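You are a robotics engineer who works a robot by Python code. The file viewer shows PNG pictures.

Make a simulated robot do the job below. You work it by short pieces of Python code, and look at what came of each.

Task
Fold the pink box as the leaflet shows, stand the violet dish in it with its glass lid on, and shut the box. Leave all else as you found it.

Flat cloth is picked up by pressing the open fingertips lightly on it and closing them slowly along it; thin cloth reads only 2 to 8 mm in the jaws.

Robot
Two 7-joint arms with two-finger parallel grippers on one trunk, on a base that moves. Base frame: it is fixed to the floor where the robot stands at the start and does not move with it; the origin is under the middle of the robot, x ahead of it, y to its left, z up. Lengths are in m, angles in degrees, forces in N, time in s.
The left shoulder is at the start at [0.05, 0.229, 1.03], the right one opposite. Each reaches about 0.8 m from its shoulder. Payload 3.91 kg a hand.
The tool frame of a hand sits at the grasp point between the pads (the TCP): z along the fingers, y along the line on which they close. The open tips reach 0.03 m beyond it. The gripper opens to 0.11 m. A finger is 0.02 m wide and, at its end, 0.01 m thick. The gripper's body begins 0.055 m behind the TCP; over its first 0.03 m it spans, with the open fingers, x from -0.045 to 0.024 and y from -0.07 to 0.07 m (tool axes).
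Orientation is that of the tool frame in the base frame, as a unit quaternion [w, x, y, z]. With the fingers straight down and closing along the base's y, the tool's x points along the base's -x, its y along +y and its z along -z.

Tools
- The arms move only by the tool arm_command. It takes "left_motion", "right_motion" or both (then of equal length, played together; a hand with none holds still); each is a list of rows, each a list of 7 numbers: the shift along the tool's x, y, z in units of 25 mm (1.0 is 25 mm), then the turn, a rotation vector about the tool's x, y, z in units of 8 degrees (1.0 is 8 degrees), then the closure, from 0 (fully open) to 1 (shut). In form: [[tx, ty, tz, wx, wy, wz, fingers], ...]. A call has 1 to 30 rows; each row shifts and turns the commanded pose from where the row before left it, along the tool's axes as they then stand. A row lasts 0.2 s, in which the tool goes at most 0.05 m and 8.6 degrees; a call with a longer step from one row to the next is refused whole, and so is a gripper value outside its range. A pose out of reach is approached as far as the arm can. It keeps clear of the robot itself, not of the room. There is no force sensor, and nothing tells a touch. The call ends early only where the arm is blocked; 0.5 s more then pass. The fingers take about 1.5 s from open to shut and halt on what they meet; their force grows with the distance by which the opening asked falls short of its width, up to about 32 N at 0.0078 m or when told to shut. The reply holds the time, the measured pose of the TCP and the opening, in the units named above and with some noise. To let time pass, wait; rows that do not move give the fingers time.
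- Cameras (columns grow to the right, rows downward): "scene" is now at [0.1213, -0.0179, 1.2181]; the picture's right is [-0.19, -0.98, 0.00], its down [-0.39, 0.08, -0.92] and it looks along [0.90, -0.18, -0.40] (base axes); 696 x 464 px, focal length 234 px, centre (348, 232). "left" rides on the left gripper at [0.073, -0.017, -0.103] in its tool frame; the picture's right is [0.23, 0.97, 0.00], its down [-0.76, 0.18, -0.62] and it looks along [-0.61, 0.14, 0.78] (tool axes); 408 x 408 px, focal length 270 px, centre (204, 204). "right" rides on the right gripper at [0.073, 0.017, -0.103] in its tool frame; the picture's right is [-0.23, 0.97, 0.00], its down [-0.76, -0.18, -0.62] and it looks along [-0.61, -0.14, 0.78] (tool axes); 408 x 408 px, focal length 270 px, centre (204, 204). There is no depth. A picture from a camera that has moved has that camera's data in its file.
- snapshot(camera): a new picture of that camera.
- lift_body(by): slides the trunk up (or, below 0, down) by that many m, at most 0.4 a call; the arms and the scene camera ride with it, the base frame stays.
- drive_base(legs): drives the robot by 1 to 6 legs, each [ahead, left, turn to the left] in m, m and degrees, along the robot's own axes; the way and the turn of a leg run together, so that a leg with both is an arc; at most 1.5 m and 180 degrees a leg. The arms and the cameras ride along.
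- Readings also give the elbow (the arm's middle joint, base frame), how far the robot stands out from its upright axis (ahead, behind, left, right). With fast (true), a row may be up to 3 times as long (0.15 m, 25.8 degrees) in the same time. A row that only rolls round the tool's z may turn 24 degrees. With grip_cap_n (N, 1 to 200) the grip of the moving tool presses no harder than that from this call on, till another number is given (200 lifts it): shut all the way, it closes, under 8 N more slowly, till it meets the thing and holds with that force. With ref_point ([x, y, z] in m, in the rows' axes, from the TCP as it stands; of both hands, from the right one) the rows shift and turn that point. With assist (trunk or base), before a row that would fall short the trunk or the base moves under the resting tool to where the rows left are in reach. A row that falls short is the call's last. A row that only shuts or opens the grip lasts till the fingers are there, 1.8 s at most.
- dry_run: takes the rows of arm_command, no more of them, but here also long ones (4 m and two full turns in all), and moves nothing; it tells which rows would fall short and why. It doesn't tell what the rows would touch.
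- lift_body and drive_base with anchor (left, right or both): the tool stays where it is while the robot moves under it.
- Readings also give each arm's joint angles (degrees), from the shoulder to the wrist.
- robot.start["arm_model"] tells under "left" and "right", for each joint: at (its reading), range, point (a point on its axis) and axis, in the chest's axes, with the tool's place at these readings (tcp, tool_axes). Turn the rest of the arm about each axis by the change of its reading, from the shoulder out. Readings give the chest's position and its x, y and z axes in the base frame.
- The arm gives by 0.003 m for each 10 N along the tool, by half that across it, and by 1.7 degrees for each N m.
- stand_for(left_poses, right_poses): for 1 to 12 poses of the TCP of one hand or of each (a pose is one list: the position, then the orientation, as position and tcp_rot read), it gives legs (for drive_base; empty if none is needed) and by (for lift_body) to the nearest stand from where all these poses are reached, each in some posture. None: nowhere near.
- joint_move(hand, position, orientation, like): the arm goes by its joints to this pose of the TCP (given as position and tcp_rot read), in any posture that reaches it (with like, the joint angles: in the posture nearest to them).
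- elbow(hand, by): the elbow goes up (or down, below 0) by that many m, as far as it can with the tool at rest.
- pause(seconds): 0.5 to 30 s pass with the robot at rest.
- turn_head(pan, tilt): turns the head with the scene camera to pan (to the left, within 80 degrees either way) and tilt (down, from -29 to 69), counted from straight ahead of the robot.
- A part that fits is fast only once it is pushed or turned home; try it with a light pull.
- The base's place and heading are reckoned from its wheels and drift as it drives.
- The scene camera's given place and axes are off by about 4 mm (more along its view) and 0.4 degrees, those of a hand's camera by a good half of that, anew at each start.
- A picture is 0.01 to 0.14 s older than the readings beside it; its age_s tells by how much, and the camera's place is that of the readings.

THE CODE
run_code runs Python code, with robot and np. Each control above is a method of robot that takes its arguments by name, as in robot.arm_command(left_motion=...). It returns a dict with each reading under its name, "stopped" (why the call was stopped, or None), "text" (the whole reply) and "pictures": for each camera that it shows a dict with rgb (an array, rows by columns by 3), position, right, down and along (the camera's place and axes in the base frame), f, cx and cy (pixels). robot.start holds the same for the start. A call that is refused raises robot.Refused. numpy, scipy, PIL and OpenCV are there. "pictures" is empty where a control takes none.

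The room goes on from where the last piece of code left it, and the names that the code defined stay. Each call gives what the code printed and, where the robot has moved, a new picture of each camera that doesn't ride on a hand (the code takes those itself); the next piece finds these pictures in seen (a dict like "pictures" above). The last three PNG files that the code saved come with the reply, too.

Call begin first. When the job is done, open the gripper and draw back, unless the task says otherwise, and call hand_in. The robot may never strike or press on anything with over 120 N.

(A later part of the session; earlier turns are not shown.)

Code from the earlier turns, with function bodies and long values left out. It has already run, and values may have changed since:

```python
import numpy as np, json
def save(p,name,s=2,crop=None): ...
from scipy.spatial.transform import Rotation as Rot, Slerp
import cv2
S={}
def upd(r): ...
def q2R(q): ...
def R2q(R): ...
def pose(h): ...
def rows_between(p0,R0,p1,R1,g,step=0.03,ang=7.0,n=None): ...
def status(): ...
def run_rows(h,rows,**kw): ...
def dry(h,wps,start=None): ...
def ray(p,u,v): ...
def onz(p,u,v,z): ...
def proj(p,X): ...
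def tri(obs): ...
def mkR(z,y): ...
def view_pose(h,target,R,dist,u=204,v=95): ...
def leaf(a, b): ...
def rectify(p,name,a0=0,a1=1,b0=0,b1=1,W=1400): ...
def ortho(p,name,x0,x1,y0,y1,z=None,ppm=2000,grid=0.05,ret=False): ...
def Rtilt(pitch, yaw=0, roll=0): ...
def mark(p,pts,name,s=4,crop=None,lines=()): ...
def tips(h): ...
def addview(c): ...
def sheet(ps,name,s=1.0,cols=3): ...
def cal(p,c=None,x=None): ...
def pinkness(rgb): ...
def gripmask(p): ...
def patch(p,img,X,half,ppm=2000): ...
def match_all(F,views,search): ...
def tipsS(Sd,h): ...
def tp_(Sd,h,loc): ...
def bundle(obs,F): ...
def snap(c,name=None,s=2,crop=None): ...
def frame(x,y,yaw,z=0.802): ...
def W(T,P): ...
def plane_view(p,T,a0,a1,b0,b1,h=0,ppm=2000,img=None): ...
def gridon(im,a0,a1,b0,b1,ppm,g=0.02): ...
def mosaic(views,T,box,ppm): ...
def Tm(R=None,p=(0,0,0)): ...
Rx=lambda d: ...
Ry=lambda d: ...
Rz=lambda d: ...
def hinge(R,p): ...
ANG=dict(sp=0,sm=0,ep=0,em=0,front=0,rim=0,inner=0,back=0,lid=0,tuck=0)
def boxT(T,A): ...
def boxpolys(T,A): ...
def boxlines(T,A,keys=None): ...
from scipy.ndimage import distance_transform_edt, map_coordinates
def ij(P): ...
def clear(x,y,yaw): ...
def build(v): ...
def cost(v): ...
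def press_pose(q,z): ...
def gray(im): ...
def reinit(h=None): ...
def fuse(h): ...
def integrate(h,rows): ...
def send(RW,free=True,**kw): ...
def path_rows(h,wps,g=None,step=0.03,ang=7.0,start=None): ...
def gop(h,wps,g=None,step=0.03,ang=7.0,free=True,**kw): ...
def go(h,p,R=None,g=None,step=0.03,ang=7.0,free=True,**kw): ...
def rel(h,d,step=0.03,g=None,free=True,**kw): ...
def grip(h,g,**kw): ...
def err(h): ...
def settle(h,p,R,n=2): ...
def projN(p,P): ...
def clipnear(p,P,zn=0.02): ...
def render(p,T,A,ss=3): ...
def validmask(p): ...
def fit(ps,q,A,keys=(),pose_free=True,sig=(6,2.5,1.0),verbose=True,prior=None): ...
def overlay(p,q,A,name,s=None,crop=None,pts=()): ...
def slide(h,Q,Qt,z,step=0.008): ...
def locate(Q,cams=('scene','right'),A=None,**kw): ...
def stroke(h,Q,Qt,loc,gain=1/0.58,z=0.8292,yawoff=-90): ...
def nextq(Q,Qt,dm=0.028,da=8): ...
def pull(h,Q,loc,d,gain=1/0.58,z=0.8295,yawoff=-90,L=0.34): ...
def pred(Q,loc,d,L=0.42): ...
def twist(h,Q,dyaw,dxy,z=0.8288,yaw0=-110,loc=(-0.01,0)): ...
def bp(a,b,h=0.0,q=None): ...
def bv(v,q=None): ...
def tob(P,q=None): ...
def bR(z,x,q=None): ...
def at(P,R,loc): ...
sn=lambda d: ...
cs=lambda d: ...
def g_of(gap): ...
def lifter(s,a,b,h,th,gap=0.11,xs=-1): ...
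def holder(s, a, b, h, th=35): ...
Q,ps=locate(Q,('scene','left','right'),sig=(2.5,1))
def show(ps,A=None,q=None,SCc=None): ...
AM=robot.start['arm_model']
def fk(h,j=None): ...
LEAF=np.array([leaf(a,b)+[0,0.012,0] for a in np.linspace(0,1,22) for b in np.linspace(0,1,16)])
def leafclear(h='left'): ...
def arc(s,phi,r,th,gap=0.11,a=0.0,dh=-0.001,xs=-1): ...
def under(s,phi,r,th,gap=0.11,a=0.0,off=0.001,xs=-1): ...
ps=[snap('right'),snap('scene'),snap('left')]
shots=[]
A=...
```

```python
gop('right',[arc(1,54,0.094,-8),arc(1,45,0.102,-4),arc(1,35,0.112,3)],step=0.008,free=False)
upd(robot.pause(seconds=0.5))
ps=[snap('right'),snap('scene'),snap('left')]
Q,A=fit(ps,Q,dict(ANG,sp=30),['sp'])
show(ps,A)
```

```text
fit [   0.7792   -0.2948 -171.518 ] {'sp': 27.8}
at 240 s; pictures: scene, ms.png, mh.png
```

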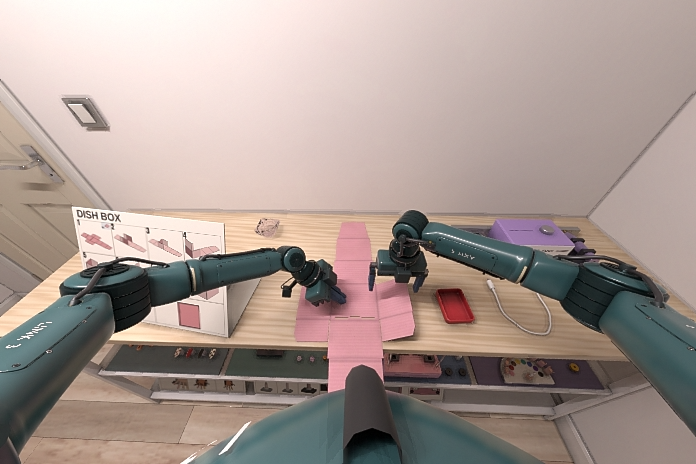

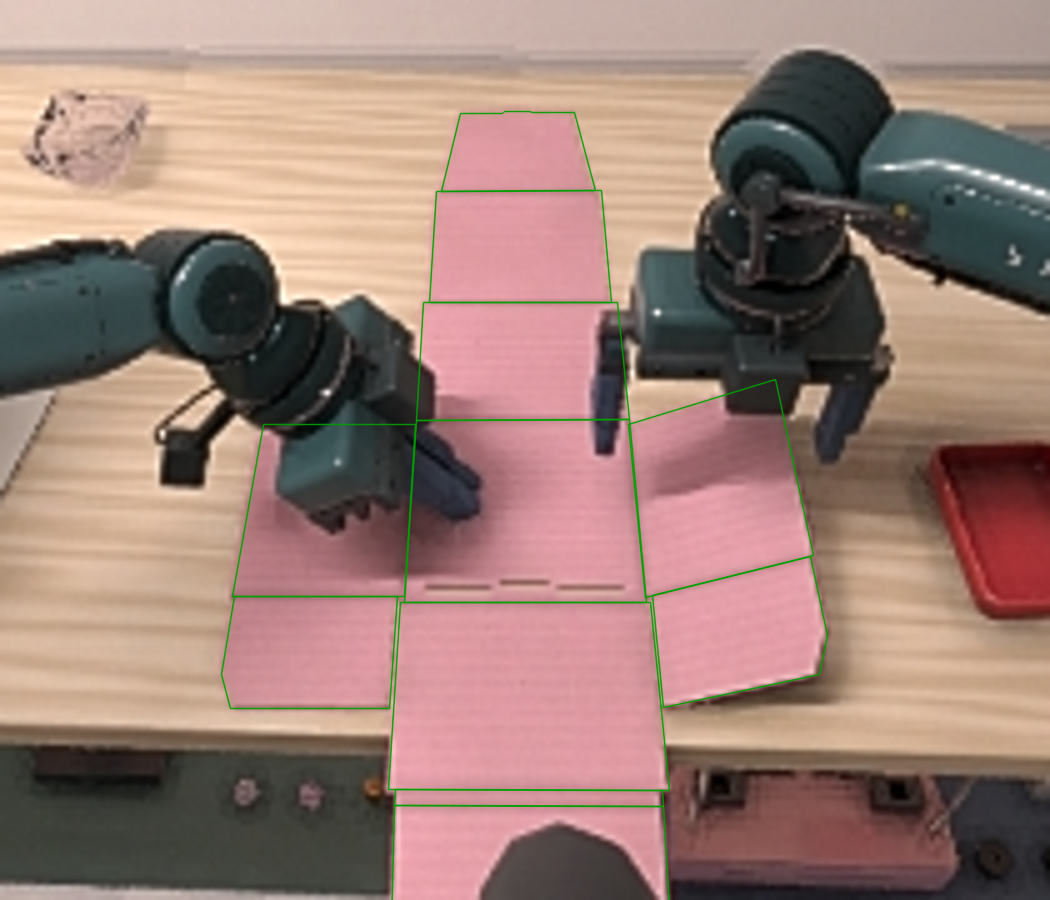

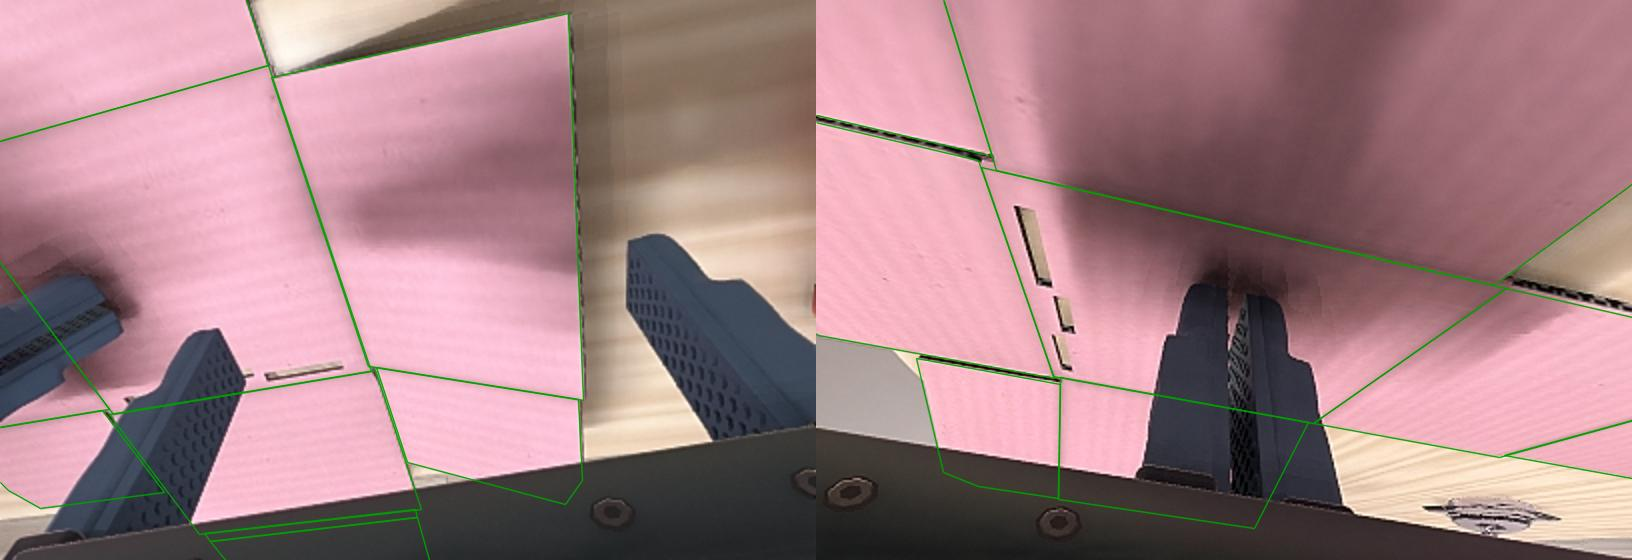

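```python
ANG['sp']=28
gop('left',[holder(1,0,-0.04,0.03)],step=0.01,free=False)
w=[holder(1,0,-0.10,0.08,20),lifter(-1,0,0.168,0.06,2.5),lifter(-1,0,0.168,0.006,2.5)]
print(dry('left',w+[arc(-1,50,0.09,-5)]))
gop('left',w);print(leafclear(),S['left_joint angles'])
w=[lifter(1,0,0.15,0.12,3),holder(-1,0,0.05,0.11,25),holder(-1,0,0.05,0.008,25)]
print(dry('right',w))
gop('right',w)
settle('left',*lifter(-1,0,0.168,0.006,2.5)[:2],1);settle('right',*holder(-1,0,0.05,0.008,25)[:2],1)
ps=[snap('right'),snap('scene'),snap('left')]
Q,ANG=fit(ps,Q,ANG,['sp'],sig=(2.5,1))
show(ps);status()
```

```text
every row is in reach
0.135 [76.7, 22.7, -110.8, 77.7, 84.0, -60.2, -121.4]
every row is in reach
fit [   0.7799   -0.2944 -171.0594] {'sp': 26.9}
left [ 0.7633 -0.1829  0.8415] z [ 0.007 -0.044 -0.999] y [ 0.151 -0.987  0.044] gap 0.1096 j [76.5, 22.6, -110.7, 77.5, 83.8, -60.1, -121.3]
right [ 0.786  -0.347   0.8406] z [-0.066  0.42  -0.905] y [-0.989 -0.151  0.002] gap 0.0026 j [46.1, 24.3, -64.5, 76.3, -109.8, 67.4, 129.9]
base [0.2981, -0.3601, 8.4] chest [0.2969, -0.3588, 1.2493] t 251.6
at 252 s; pictures: scene, ms.png, mh.png
```

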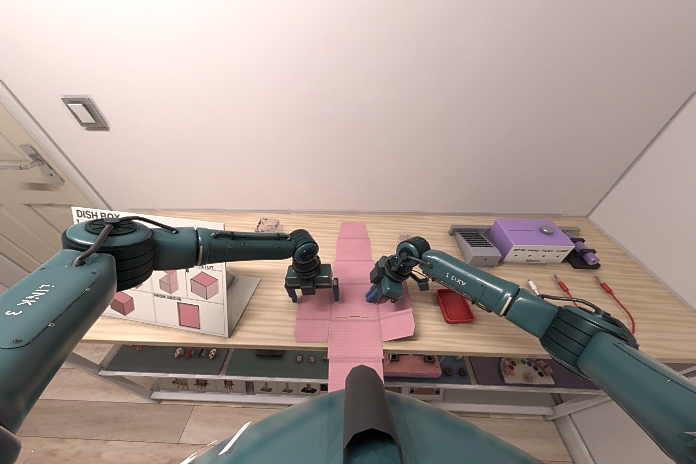

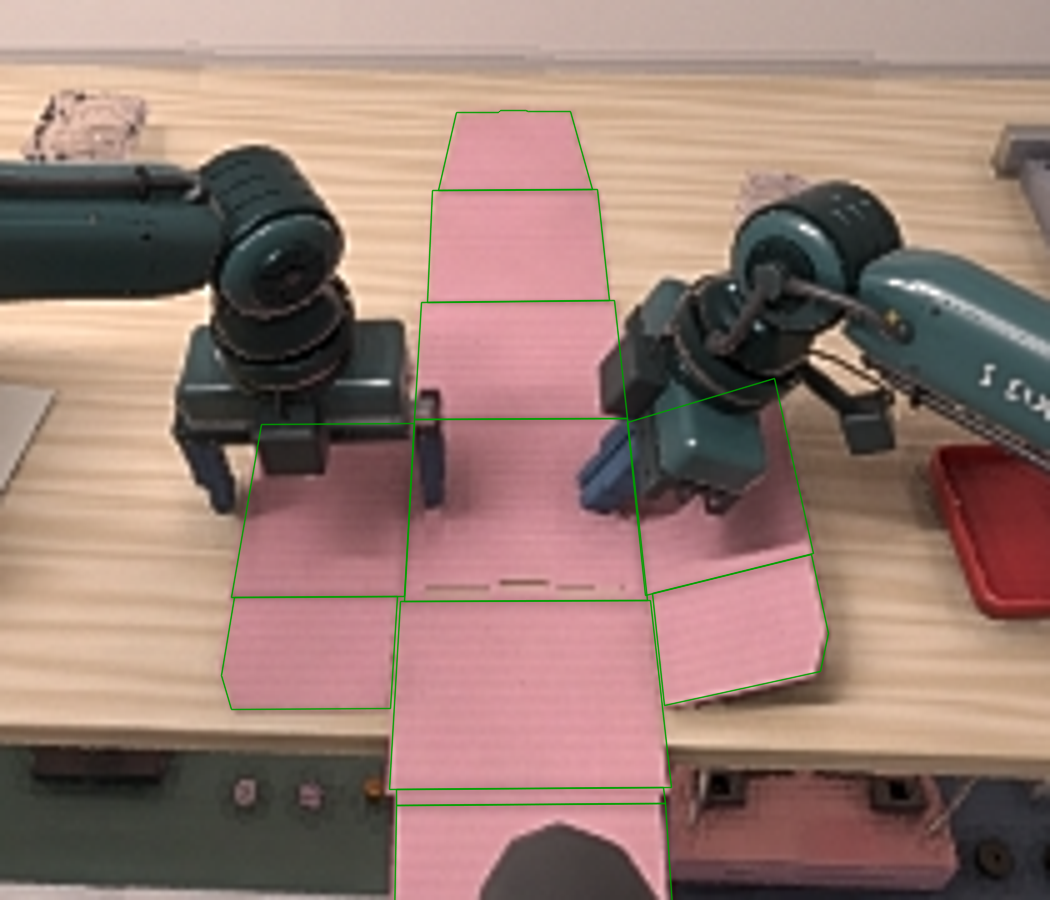

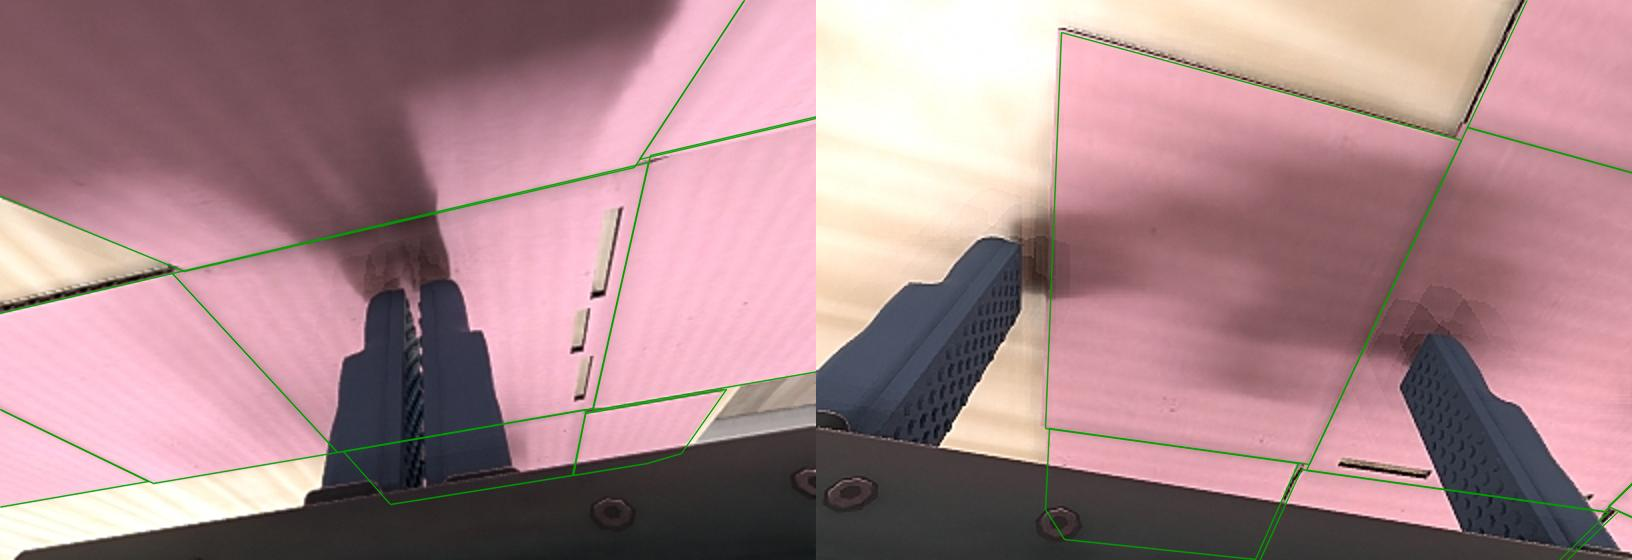

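```python
gop('right',[holder(-1,0.0,0.05,-0.0018,25)],step=0.004,free=False);print('hold',err('right'))
gop('left',[lifter(-1,0,0.165,-0.0025,2.5)],step=0.004,free=False);print('down',err('left'))
gop('left',[lifter(-1,0,0.1578,-0.0022,2.5)],step=0.003,free=False);print('push',err('left'))
gop('left',[arc(-1,ph,0.0915-0.00003*ph,2.5-ph*0.15,dh=-0.0012) for ph in(3,7,12,17,22,28,34,40,46,52)],step=0.01,free=False);print(err('left'))
p1=snap('left');p0=snap('scene')
_,A=fit([p1,p0],Q,dict(ANG,sm=52),['sm'],pose_free=False)
gop('left',[arc(-1,48,0.094,-4),arc(-1,40,0.102,0),arc(-1,32,0.112,3)],step=0.008,free=False)
upd(robot.pause(seconds=0.5))
ps=[snap('left'),snap('scene')]
Q,ANG=fit(ps,Q,dict(ANG,sm=22),['sm','sp'])
show(ps+[p1])
```

```text
hold (array([0.3, 0.9, 2.7]), array([-0.3,  0.1,  0.1]))
down (array([-0.6, -0.3,  1.4]), array([-0. , -0. , -0.3]))
push (array([-0.3,  1.5,  0.8]), array([ 0.4,  0.1, -0.1]))
(array([ 0.8, -0.1,  1.2]), array([-0.2, -0.1,  0.2]))
fit [   0.7799   -0.2944 -171.0594] {'sm': 40.3}
fit [   0.7814   -0.2943 -170.6277] {'sm': 5.4, 'sp': 34.4}
at 260 s; pictures: scene, ms.png, mh.png
```

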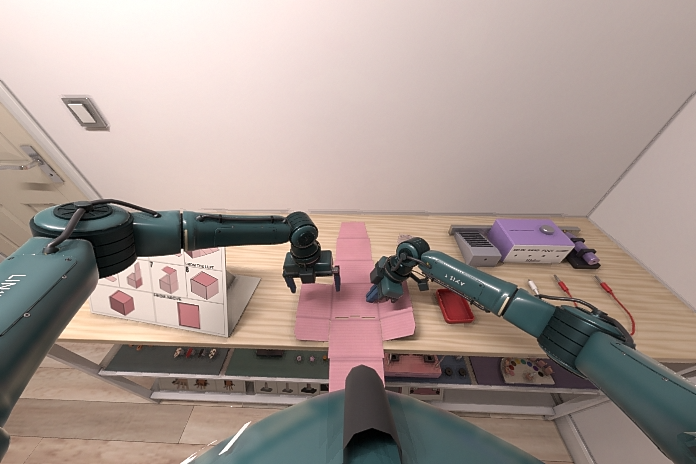

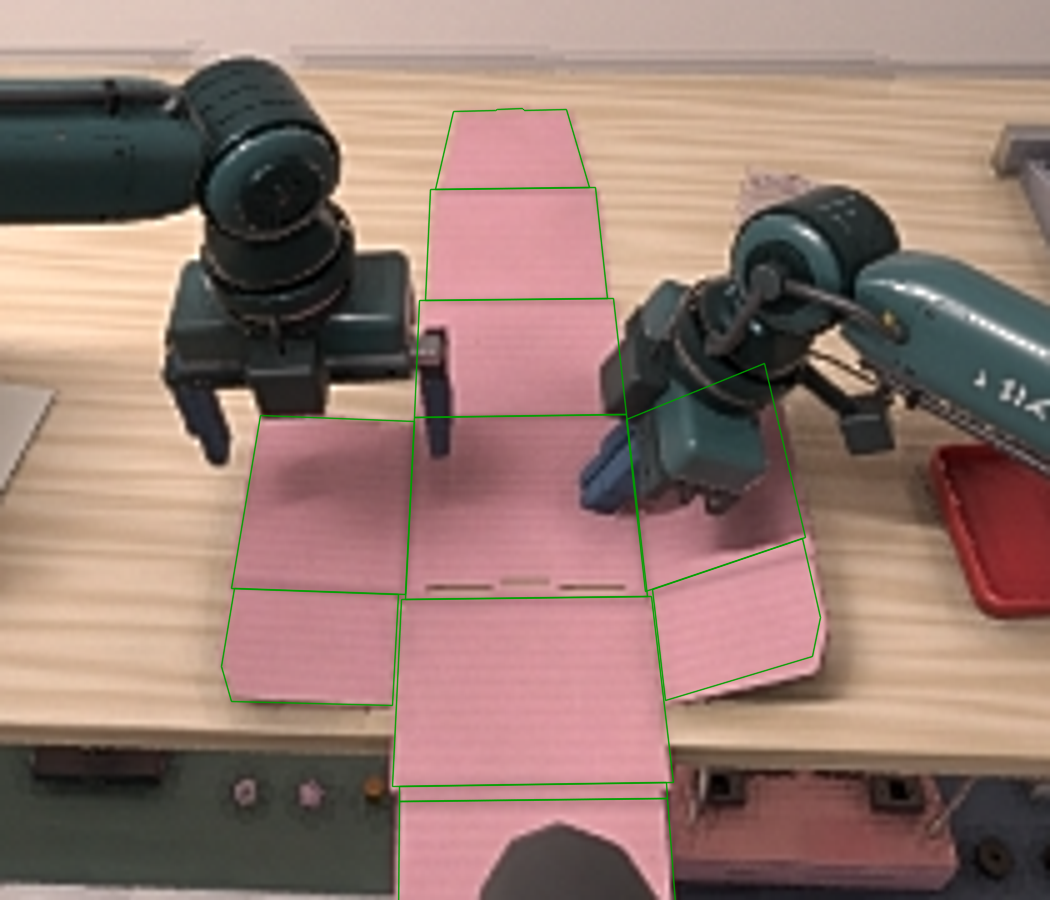

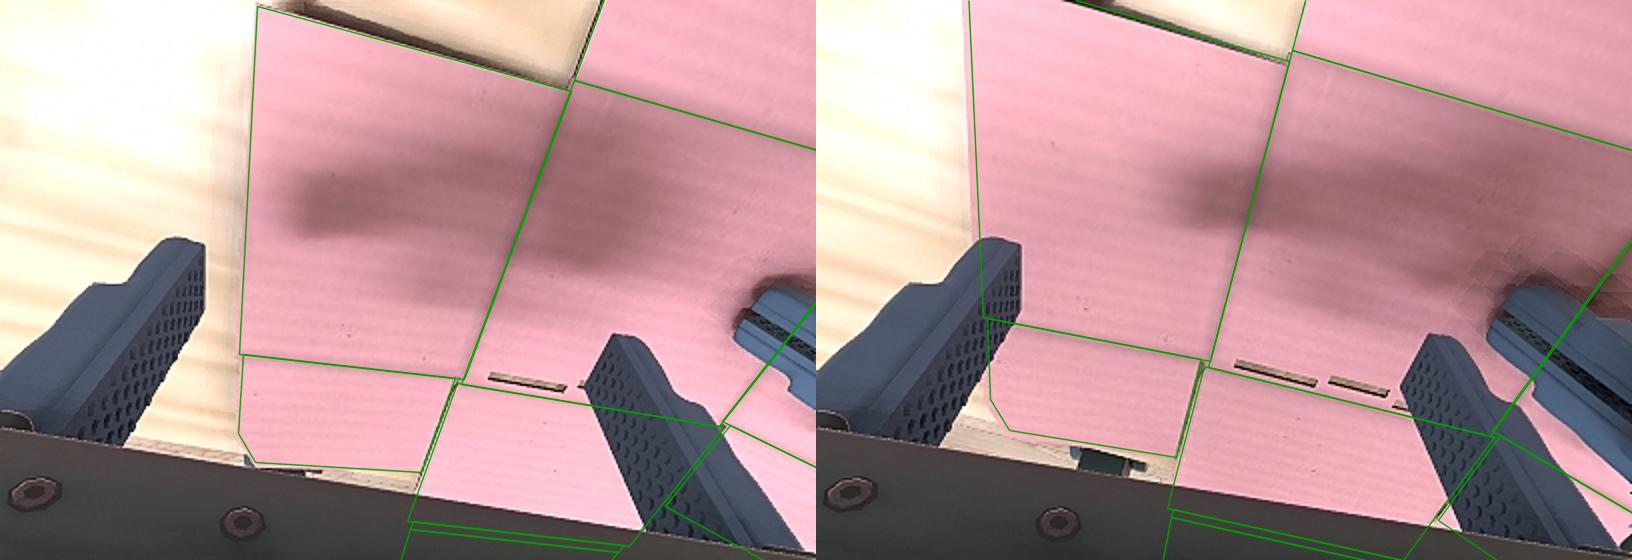

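```python
ANG['sp']=27
gop('left',[lifter(-1,0,0.170,0.03,8),lifter(-1,0,0.168,0.003,8)],step=0.015)
ps=[snap('left'),snap('scene'),snap('right')]
Q,ANG=fit(ps,[0.7799,-0.2944,-171.06],ANG,['sm'],sig=(2.5,1))
show(ps)
```

```text
fit [   0.7808   -0.294  -171.1533] {'sm': 5.2}
at 261 s; pictures: scene, ms.png, mh.png
```

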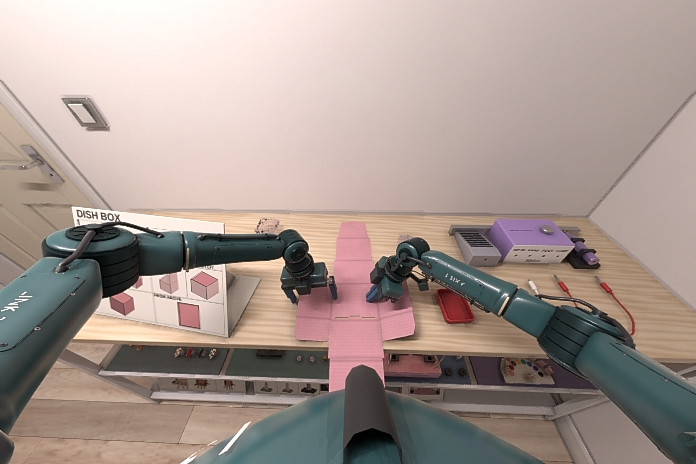

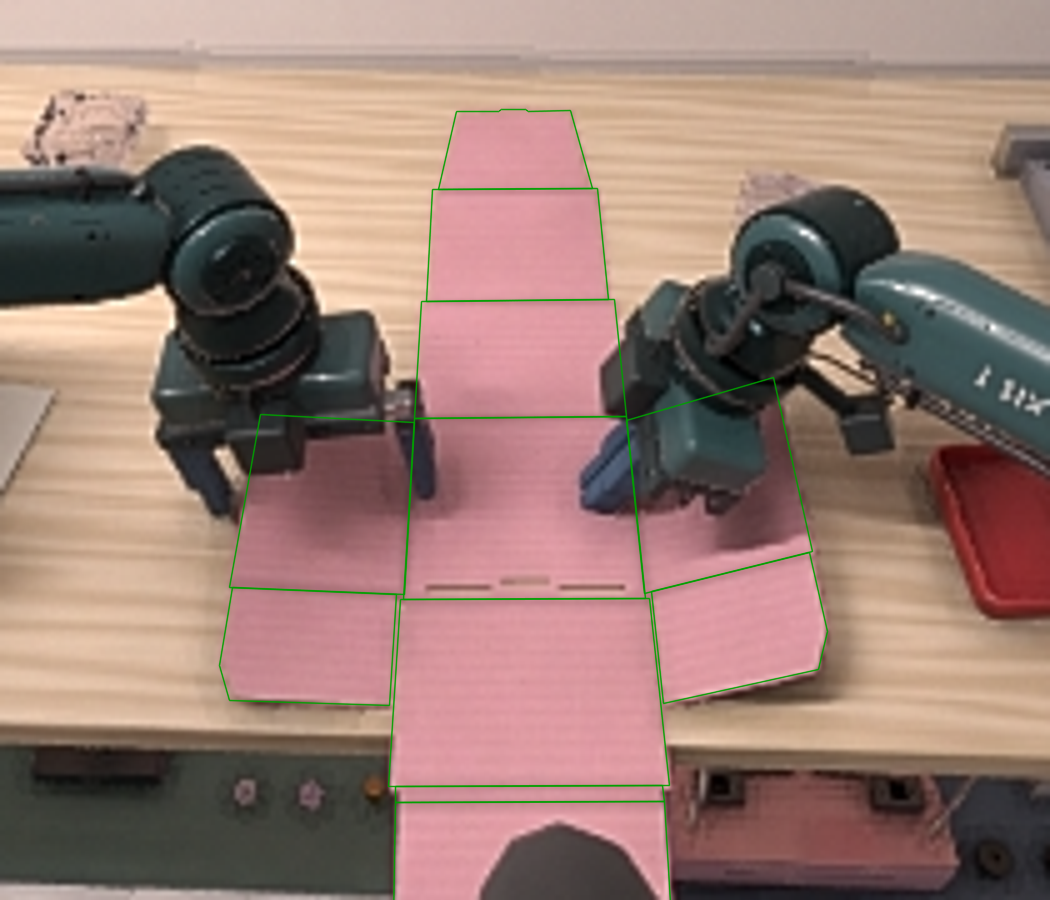

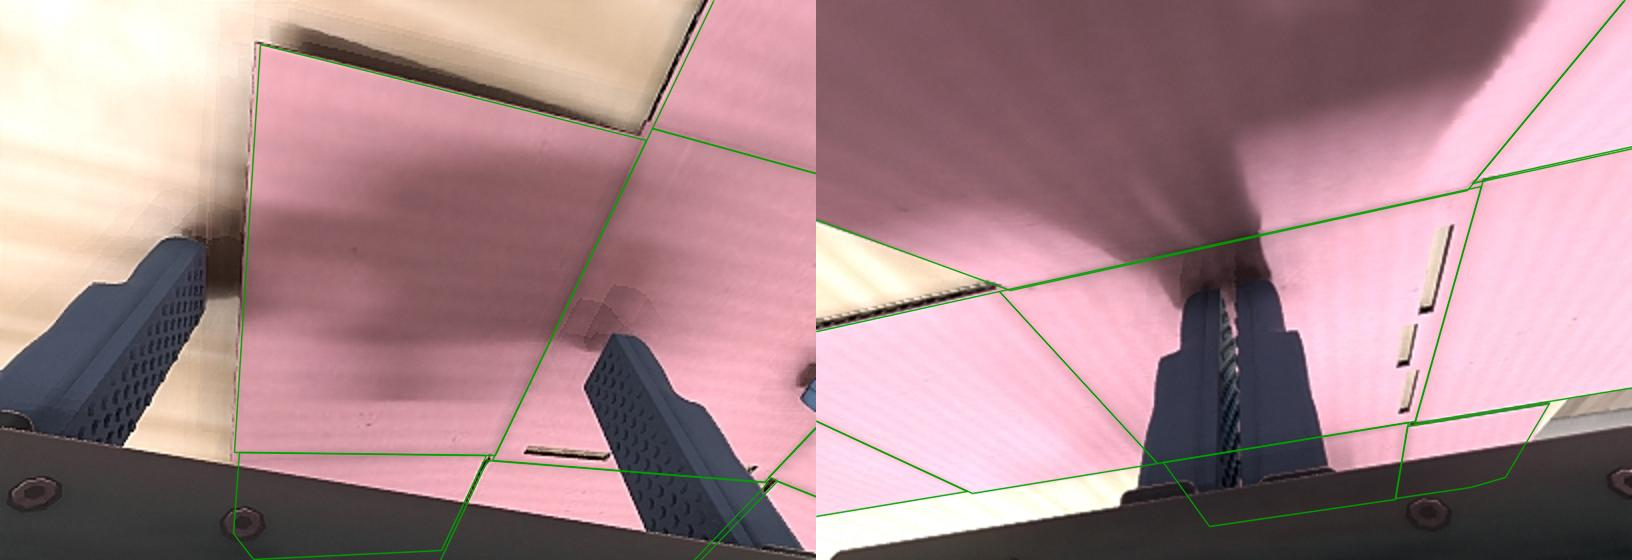

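```python
def padarc(s,phi,th,e,r=0.0945,gap=0.11,a=0.0,xs=-1):
    cb=0.066+r*cs(phi)+0.001*sn(phi); ch=-0.001+r*sn(phi)-0.001*cs(phi)
    return lifter(s,a,cb-e*sn(th),ch-e*cs(th),th,gap,xs)
gop('left',[padarc(-1,5.2,8,0.0065,0.099)],step=0.004,free=False)
gop('left',[padarc(-1,5.2,8,0.0065,0.0918)],step=0.003,free=False);print('push',err('left'))
gop('left',[padarc(-1,ph,th,e,r) for ph,th,e,r in[(10,10,.0065,.0918),(16,14,.0065,.0918),(23,19,.0065,.0918),(30,25,.007,.092),(37,30,.008,.0925),(45,32,.011,.0935),(53,30,.015,.0945)]],step=0.008,ang=4,free=False);print(err('left'))
ps=[snap('left'),snap('scene'),snap('right')]
_,A=fit(ps,Q,dict(ANG,sm=53),['sm'],pose_free=False)
show(ps,A)
```

```text
push (array([-0.7,  1.2,  0.8]), array([ 0.2,  0. , -0.1]))
(array([-1.6,  0.3,  0.5]), array([ 0.1, -0.2,  0.1]))
fit [   0.7808   -0.294  -171.1533] {'sm': 53.0}
at 266 s; pictures: scene, ms.png, mh.png
```

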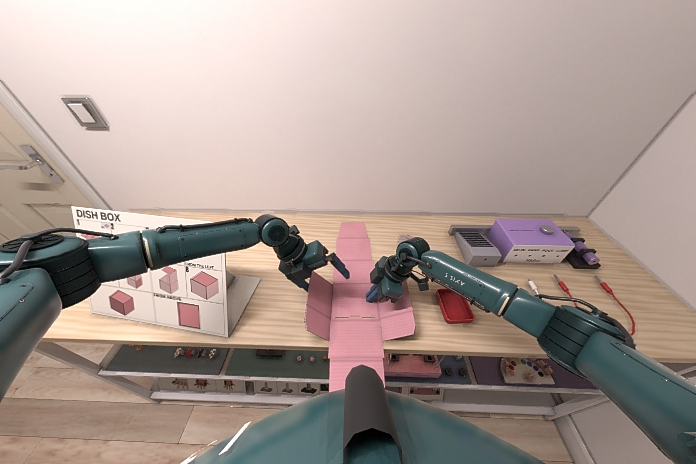

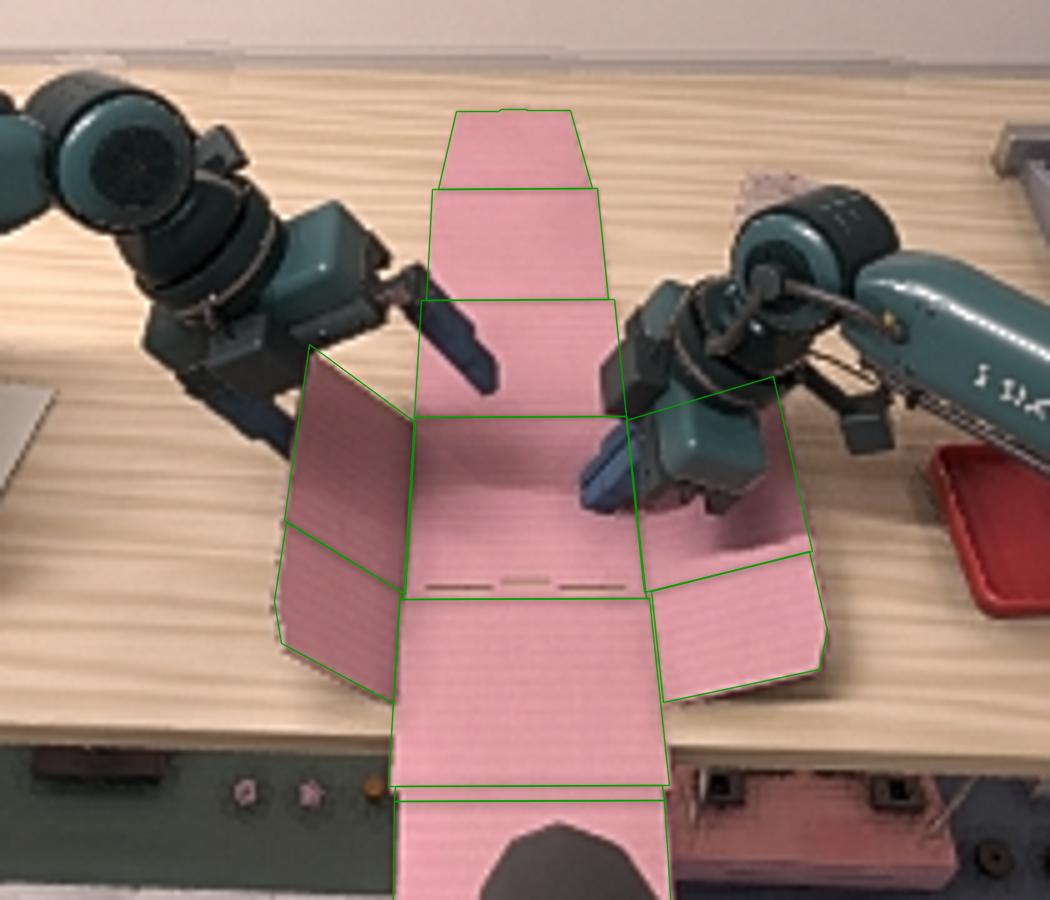

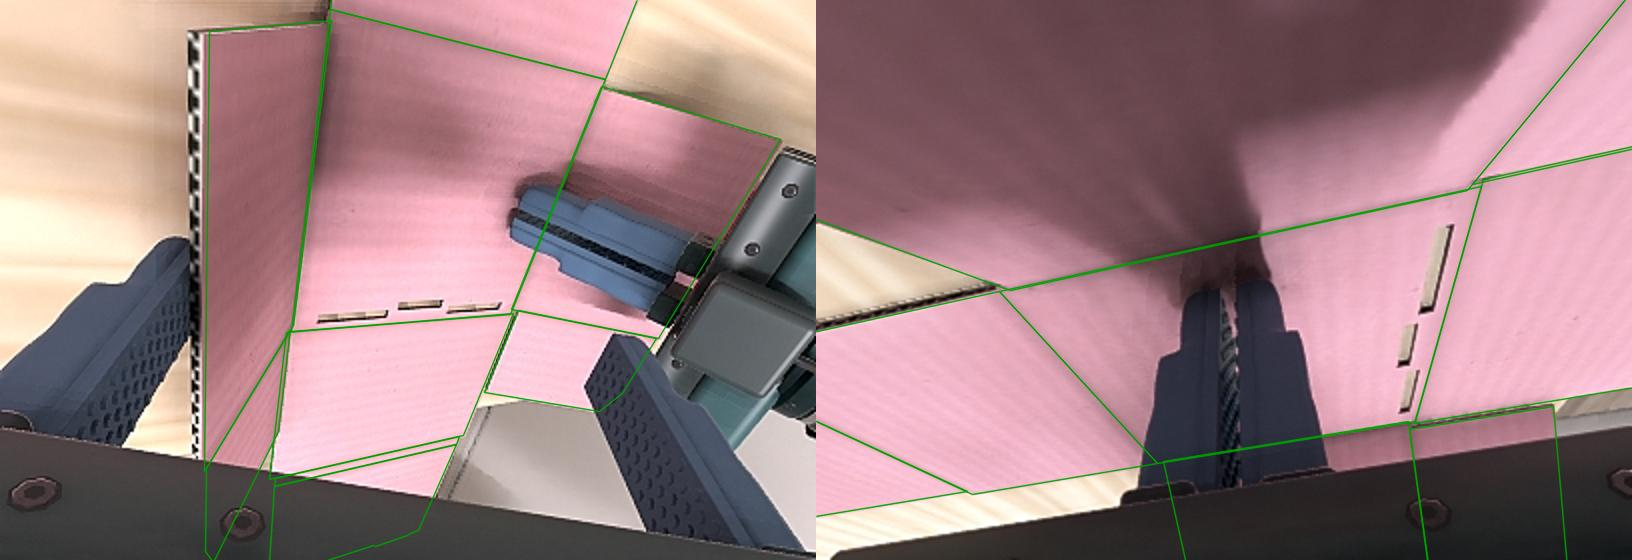

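```python
gop('left',[padarc(-1,53,30,0.017,gap=0.045)],step=0.006,free=False)
gop('left',[under(-1,ph,0.075,th,0.045) for ph,th in[(60,30),(70,25),(80,20),(90,15),(100,12)]],step=0.008,free=False);print(err('left'))
ps=[snap('left'),snap('scene'),snap('right')]
_,A=fit(ps,Q,dict(ANG,sm=100),['sm'],pose_free=False);p1=ps[0]
gop('left',[under(-1,ph,0.075,th,0.045) for ph,th in[(90,15),(80,20),(70,25),(60,30),(52,35)]],step=0.01,free=False)
upd(robot.pause(seconds=1))
ps=[snap('left'),snap('scene'),snap('right')]
_,A=fit(ps,Q,dict(ANG,sm=68),['sm'],pose_free=False)
show(ps,A)
```

```text
(array([-0.1, -1.6, -0.6]), array([0.1, 0.1, 0. ]))
fit [   0.7808   -0.294  -171.1533] {'sm': 98.0}
fit [   0.7808   -0.294  -171.1533] {'sm': 67.1}
at 273 s; pictures: scene, ms.png, mh.png
```

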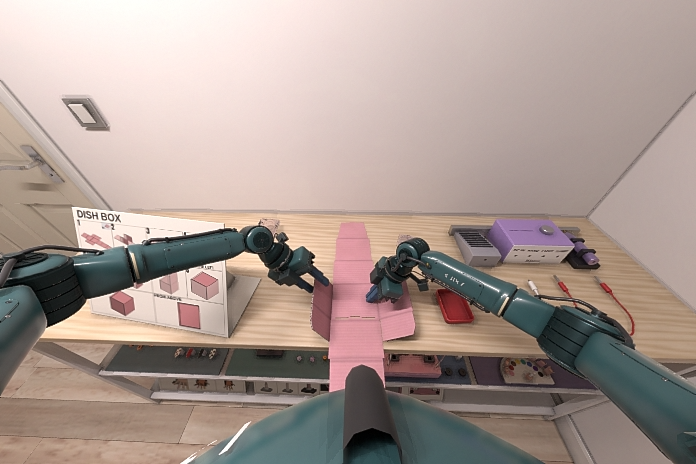

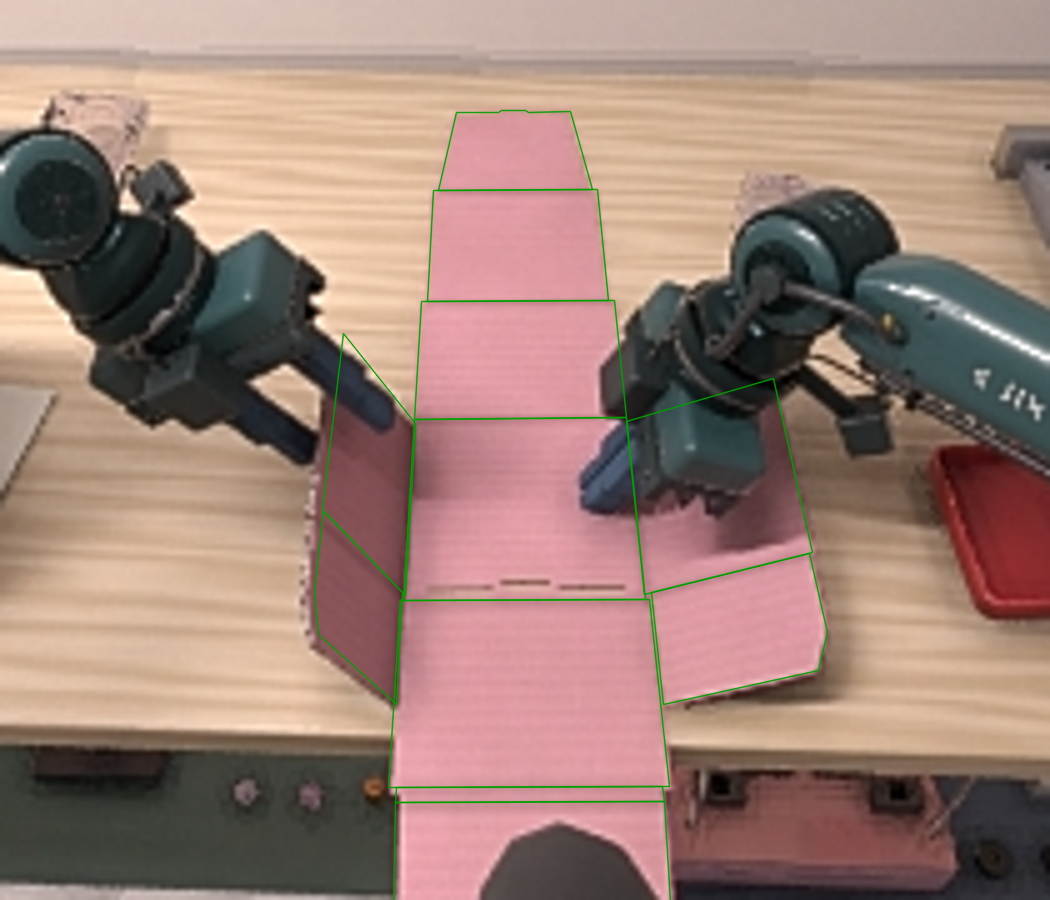

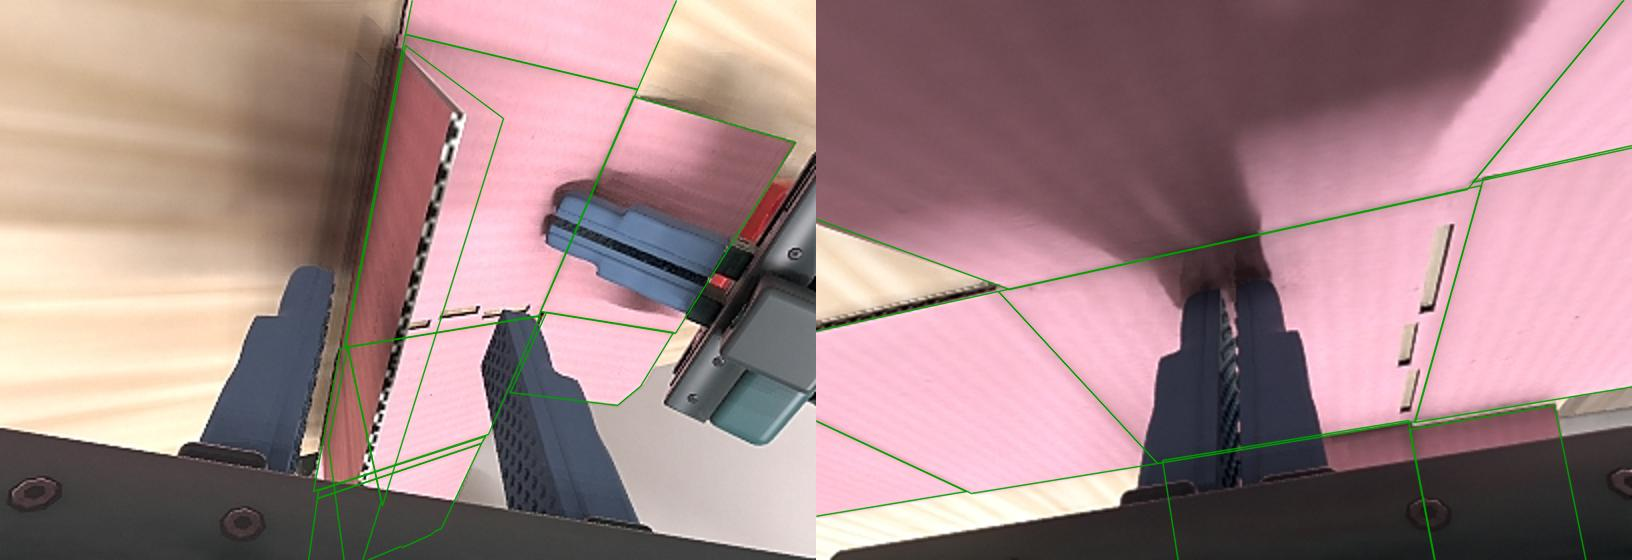

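```python
EDGE={'sp':[((-.05,.1605),(.05,.1605))],'sm':[((-.05,-.1605),(.05,-.1605))],
'ep':[((.06,.159),(.099,.159)),((.1165,.08),(.1165,.15))],'em':[((.06,-.159),(.099,-.159)),((.1165,-.08),(.1165,-.15))],
'front':[((.07,.068),(.155,.068)),((.07,-.068),(.155,-.068))],
'inner':[((.17,.0642),(.25,.0607)),((.17,-.0642),(.25,-.0607)),((.256,-.05),(.256,.05))],
'back':[((-.155,.066),(-.07,.066)),((-.155,-.066),(-.07,-.066))],'lid':[((-.266,.062),(-.16,.062)),((-.266,-.062),(-.16,-.062))],
'tuck':[((-.358,.046),(-.27,.0575)),((-.358,-.046),(-.27,-.0575)),((-.358,-.045),(-.358,.045))]}
def scan(ps,key,A=None,q=None,rng=15,panel=None):
    A=dict(A or ANG);q=Q if q is None else q;panel=panel or key
    angs=np.arange(A[key]-rng,A[key]+rng,0.5);tot=np.zeros(len(angs));out=[]
    for p in ps:
        g=p['rgb'].astype(np.float32).mean(-1); e=np.abs(cv2.GaussianBlur(g,(0,0),0.6)-cv2.GaussianBlur(g,(0,0),3)); e=cv2.GaussianBlur(e,(0,0),1.2)
        m=gripmask(p);sc=[]
        for an in angs:
            A[key]=an;T=boxT(frame(*q),A)[panel]
            P=np.vstack([np.linspace(W(T,(*a,-0.001)),W(T,(*b,-0.001)),40) for a,b in EDGE[panel]])
            uv=projN(p,P)-0.5
            val=map_coordinates(e,[uv[:,1],uv[:,0]],order=1,cval=0);mk=map_coordinates(m.astype(float),[uv[:,1],uv[:,0]],order=0,cval=0)
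            sc.append((np.minimum(val,30)*mk).sum()/max(mk.sum(),15))
        sc=np.array(sc);tot+=sc;out.append((p['cam'],float(angs[sc.argmax()]),round(float(sc.max()),1)))
    print(key,out);return float(angs[tot.argmax()])
ANG['sm']=scan(ps[:2],'sm',dict(ANG,sm=64))
def overbend(h,s,frm,to,gap=0.035):
    seq=list(np.arange(frm,to,10))+[to]
    gop(h,[under(s,ph,0.075,30,gap) for ph in seq],step=0.008,free=False)
    p=snap(h)
    gop(h,[under(s,ph,0.075,30,gap) for ph in seq[::-1] if ph>to-45]+[under(s,to-46,0.075,25,0.045)],step=0.01,free=False)
    upd(robot.pause(seconds=1)); return p
p1=overbend('left',-1,60,129)
ps=[snap('left'),snap('scene')]
scan([p1],'sm',dict(ANG,sm=127))
ANG['sm']=scan(ps,'sm',dict(ANG,sm=90))
show(ps+[p1])
```

```text
sm [('left', 62.5, 29.9), ('scene', 66.5, 10.0)]
sm [('left', 128.5, 21.4)]
sm [('left', 85.5, 29.4), ('scene', 84.5, 25.7)]
at 280 s; pictures: scene, ms.png, mh.png
```

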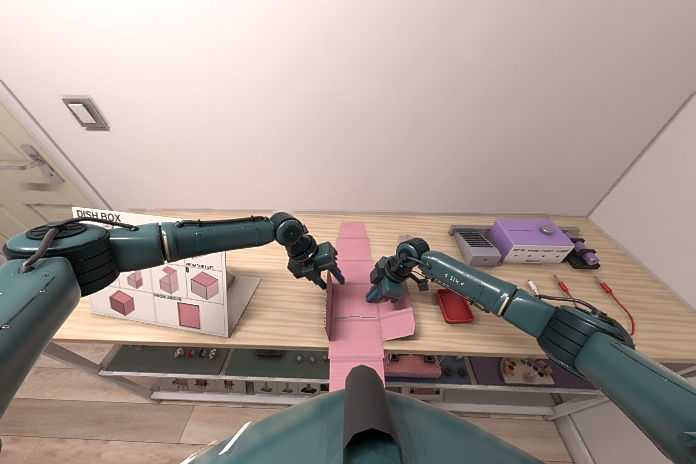

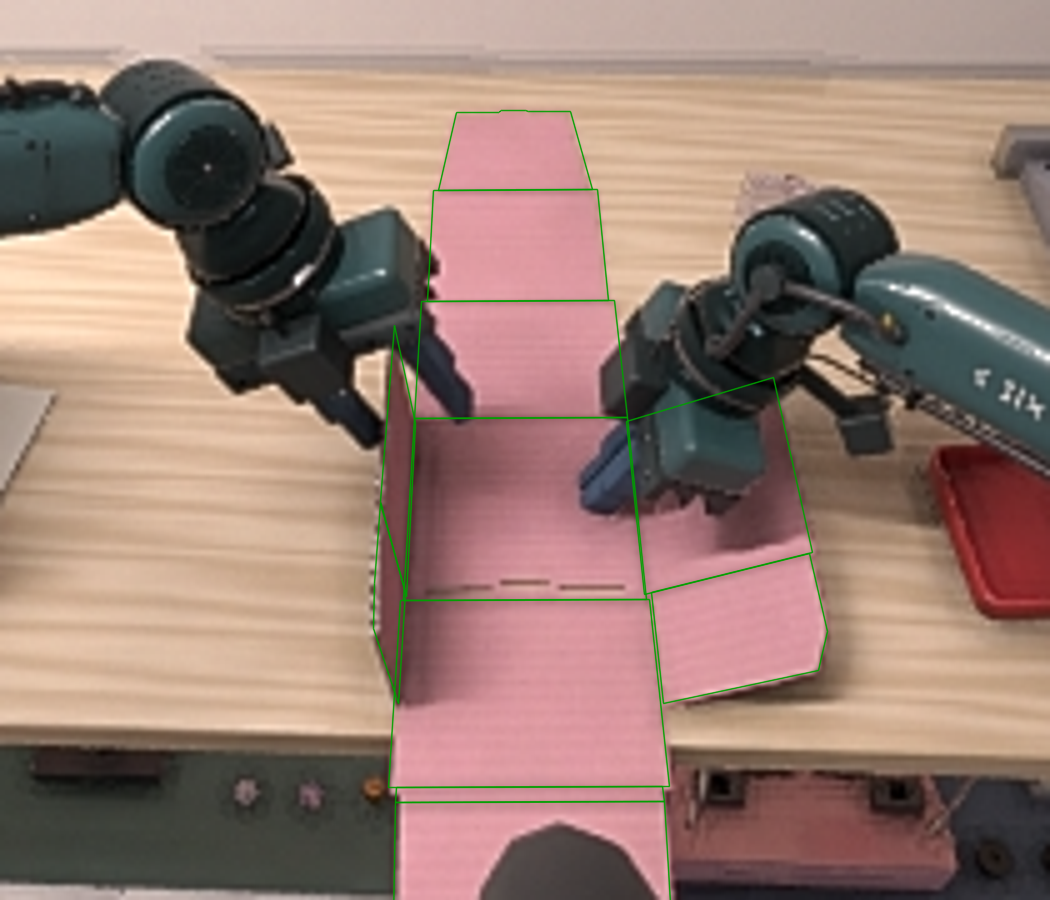

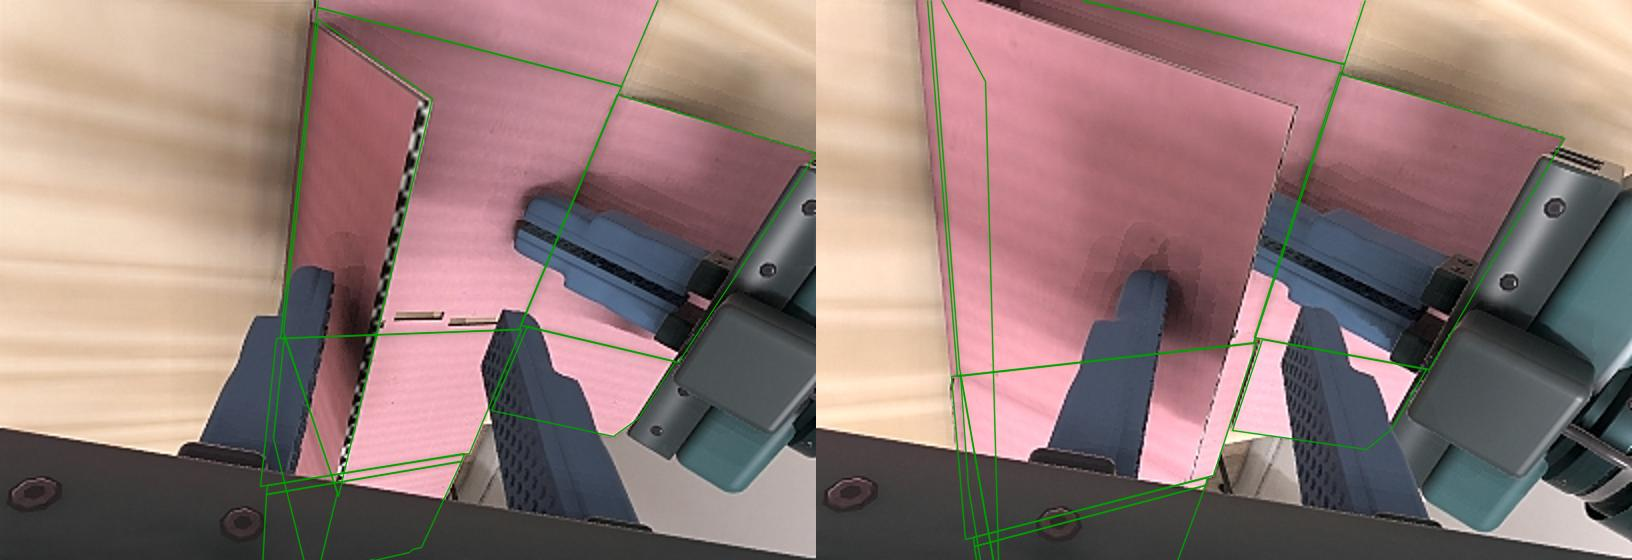

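```python
p1=overbend('left',-1,84,134.5)
gop('left',[under(-1,80,0.075,22,0.05)],free=False)
upd(robot.pause(seconds=2))
ps=[snap('left'),snap('scene')]
scan([p1],'sm',dict(ANG,sm=133))
ANG['sm']=scan(ps,'sm',dict(ANG,sm=90))
upd(robot.pause(seconds=15))
ps=[snap('left'),snap('scene')]
ANG['sm']=scan(ps,'sm',dict(ANG,sm=90))
show(ps)
```

```text
sm [('left', 145.5, 20.0)]
sm [('left', 93.0, 30.0), ('scene', 94.5, 21.4)]
sm [('left', 93.0, 30.0), ('scene', 94.5, 22.0)]
at 304 s; pictures: scene, ms.png, mh.png
```

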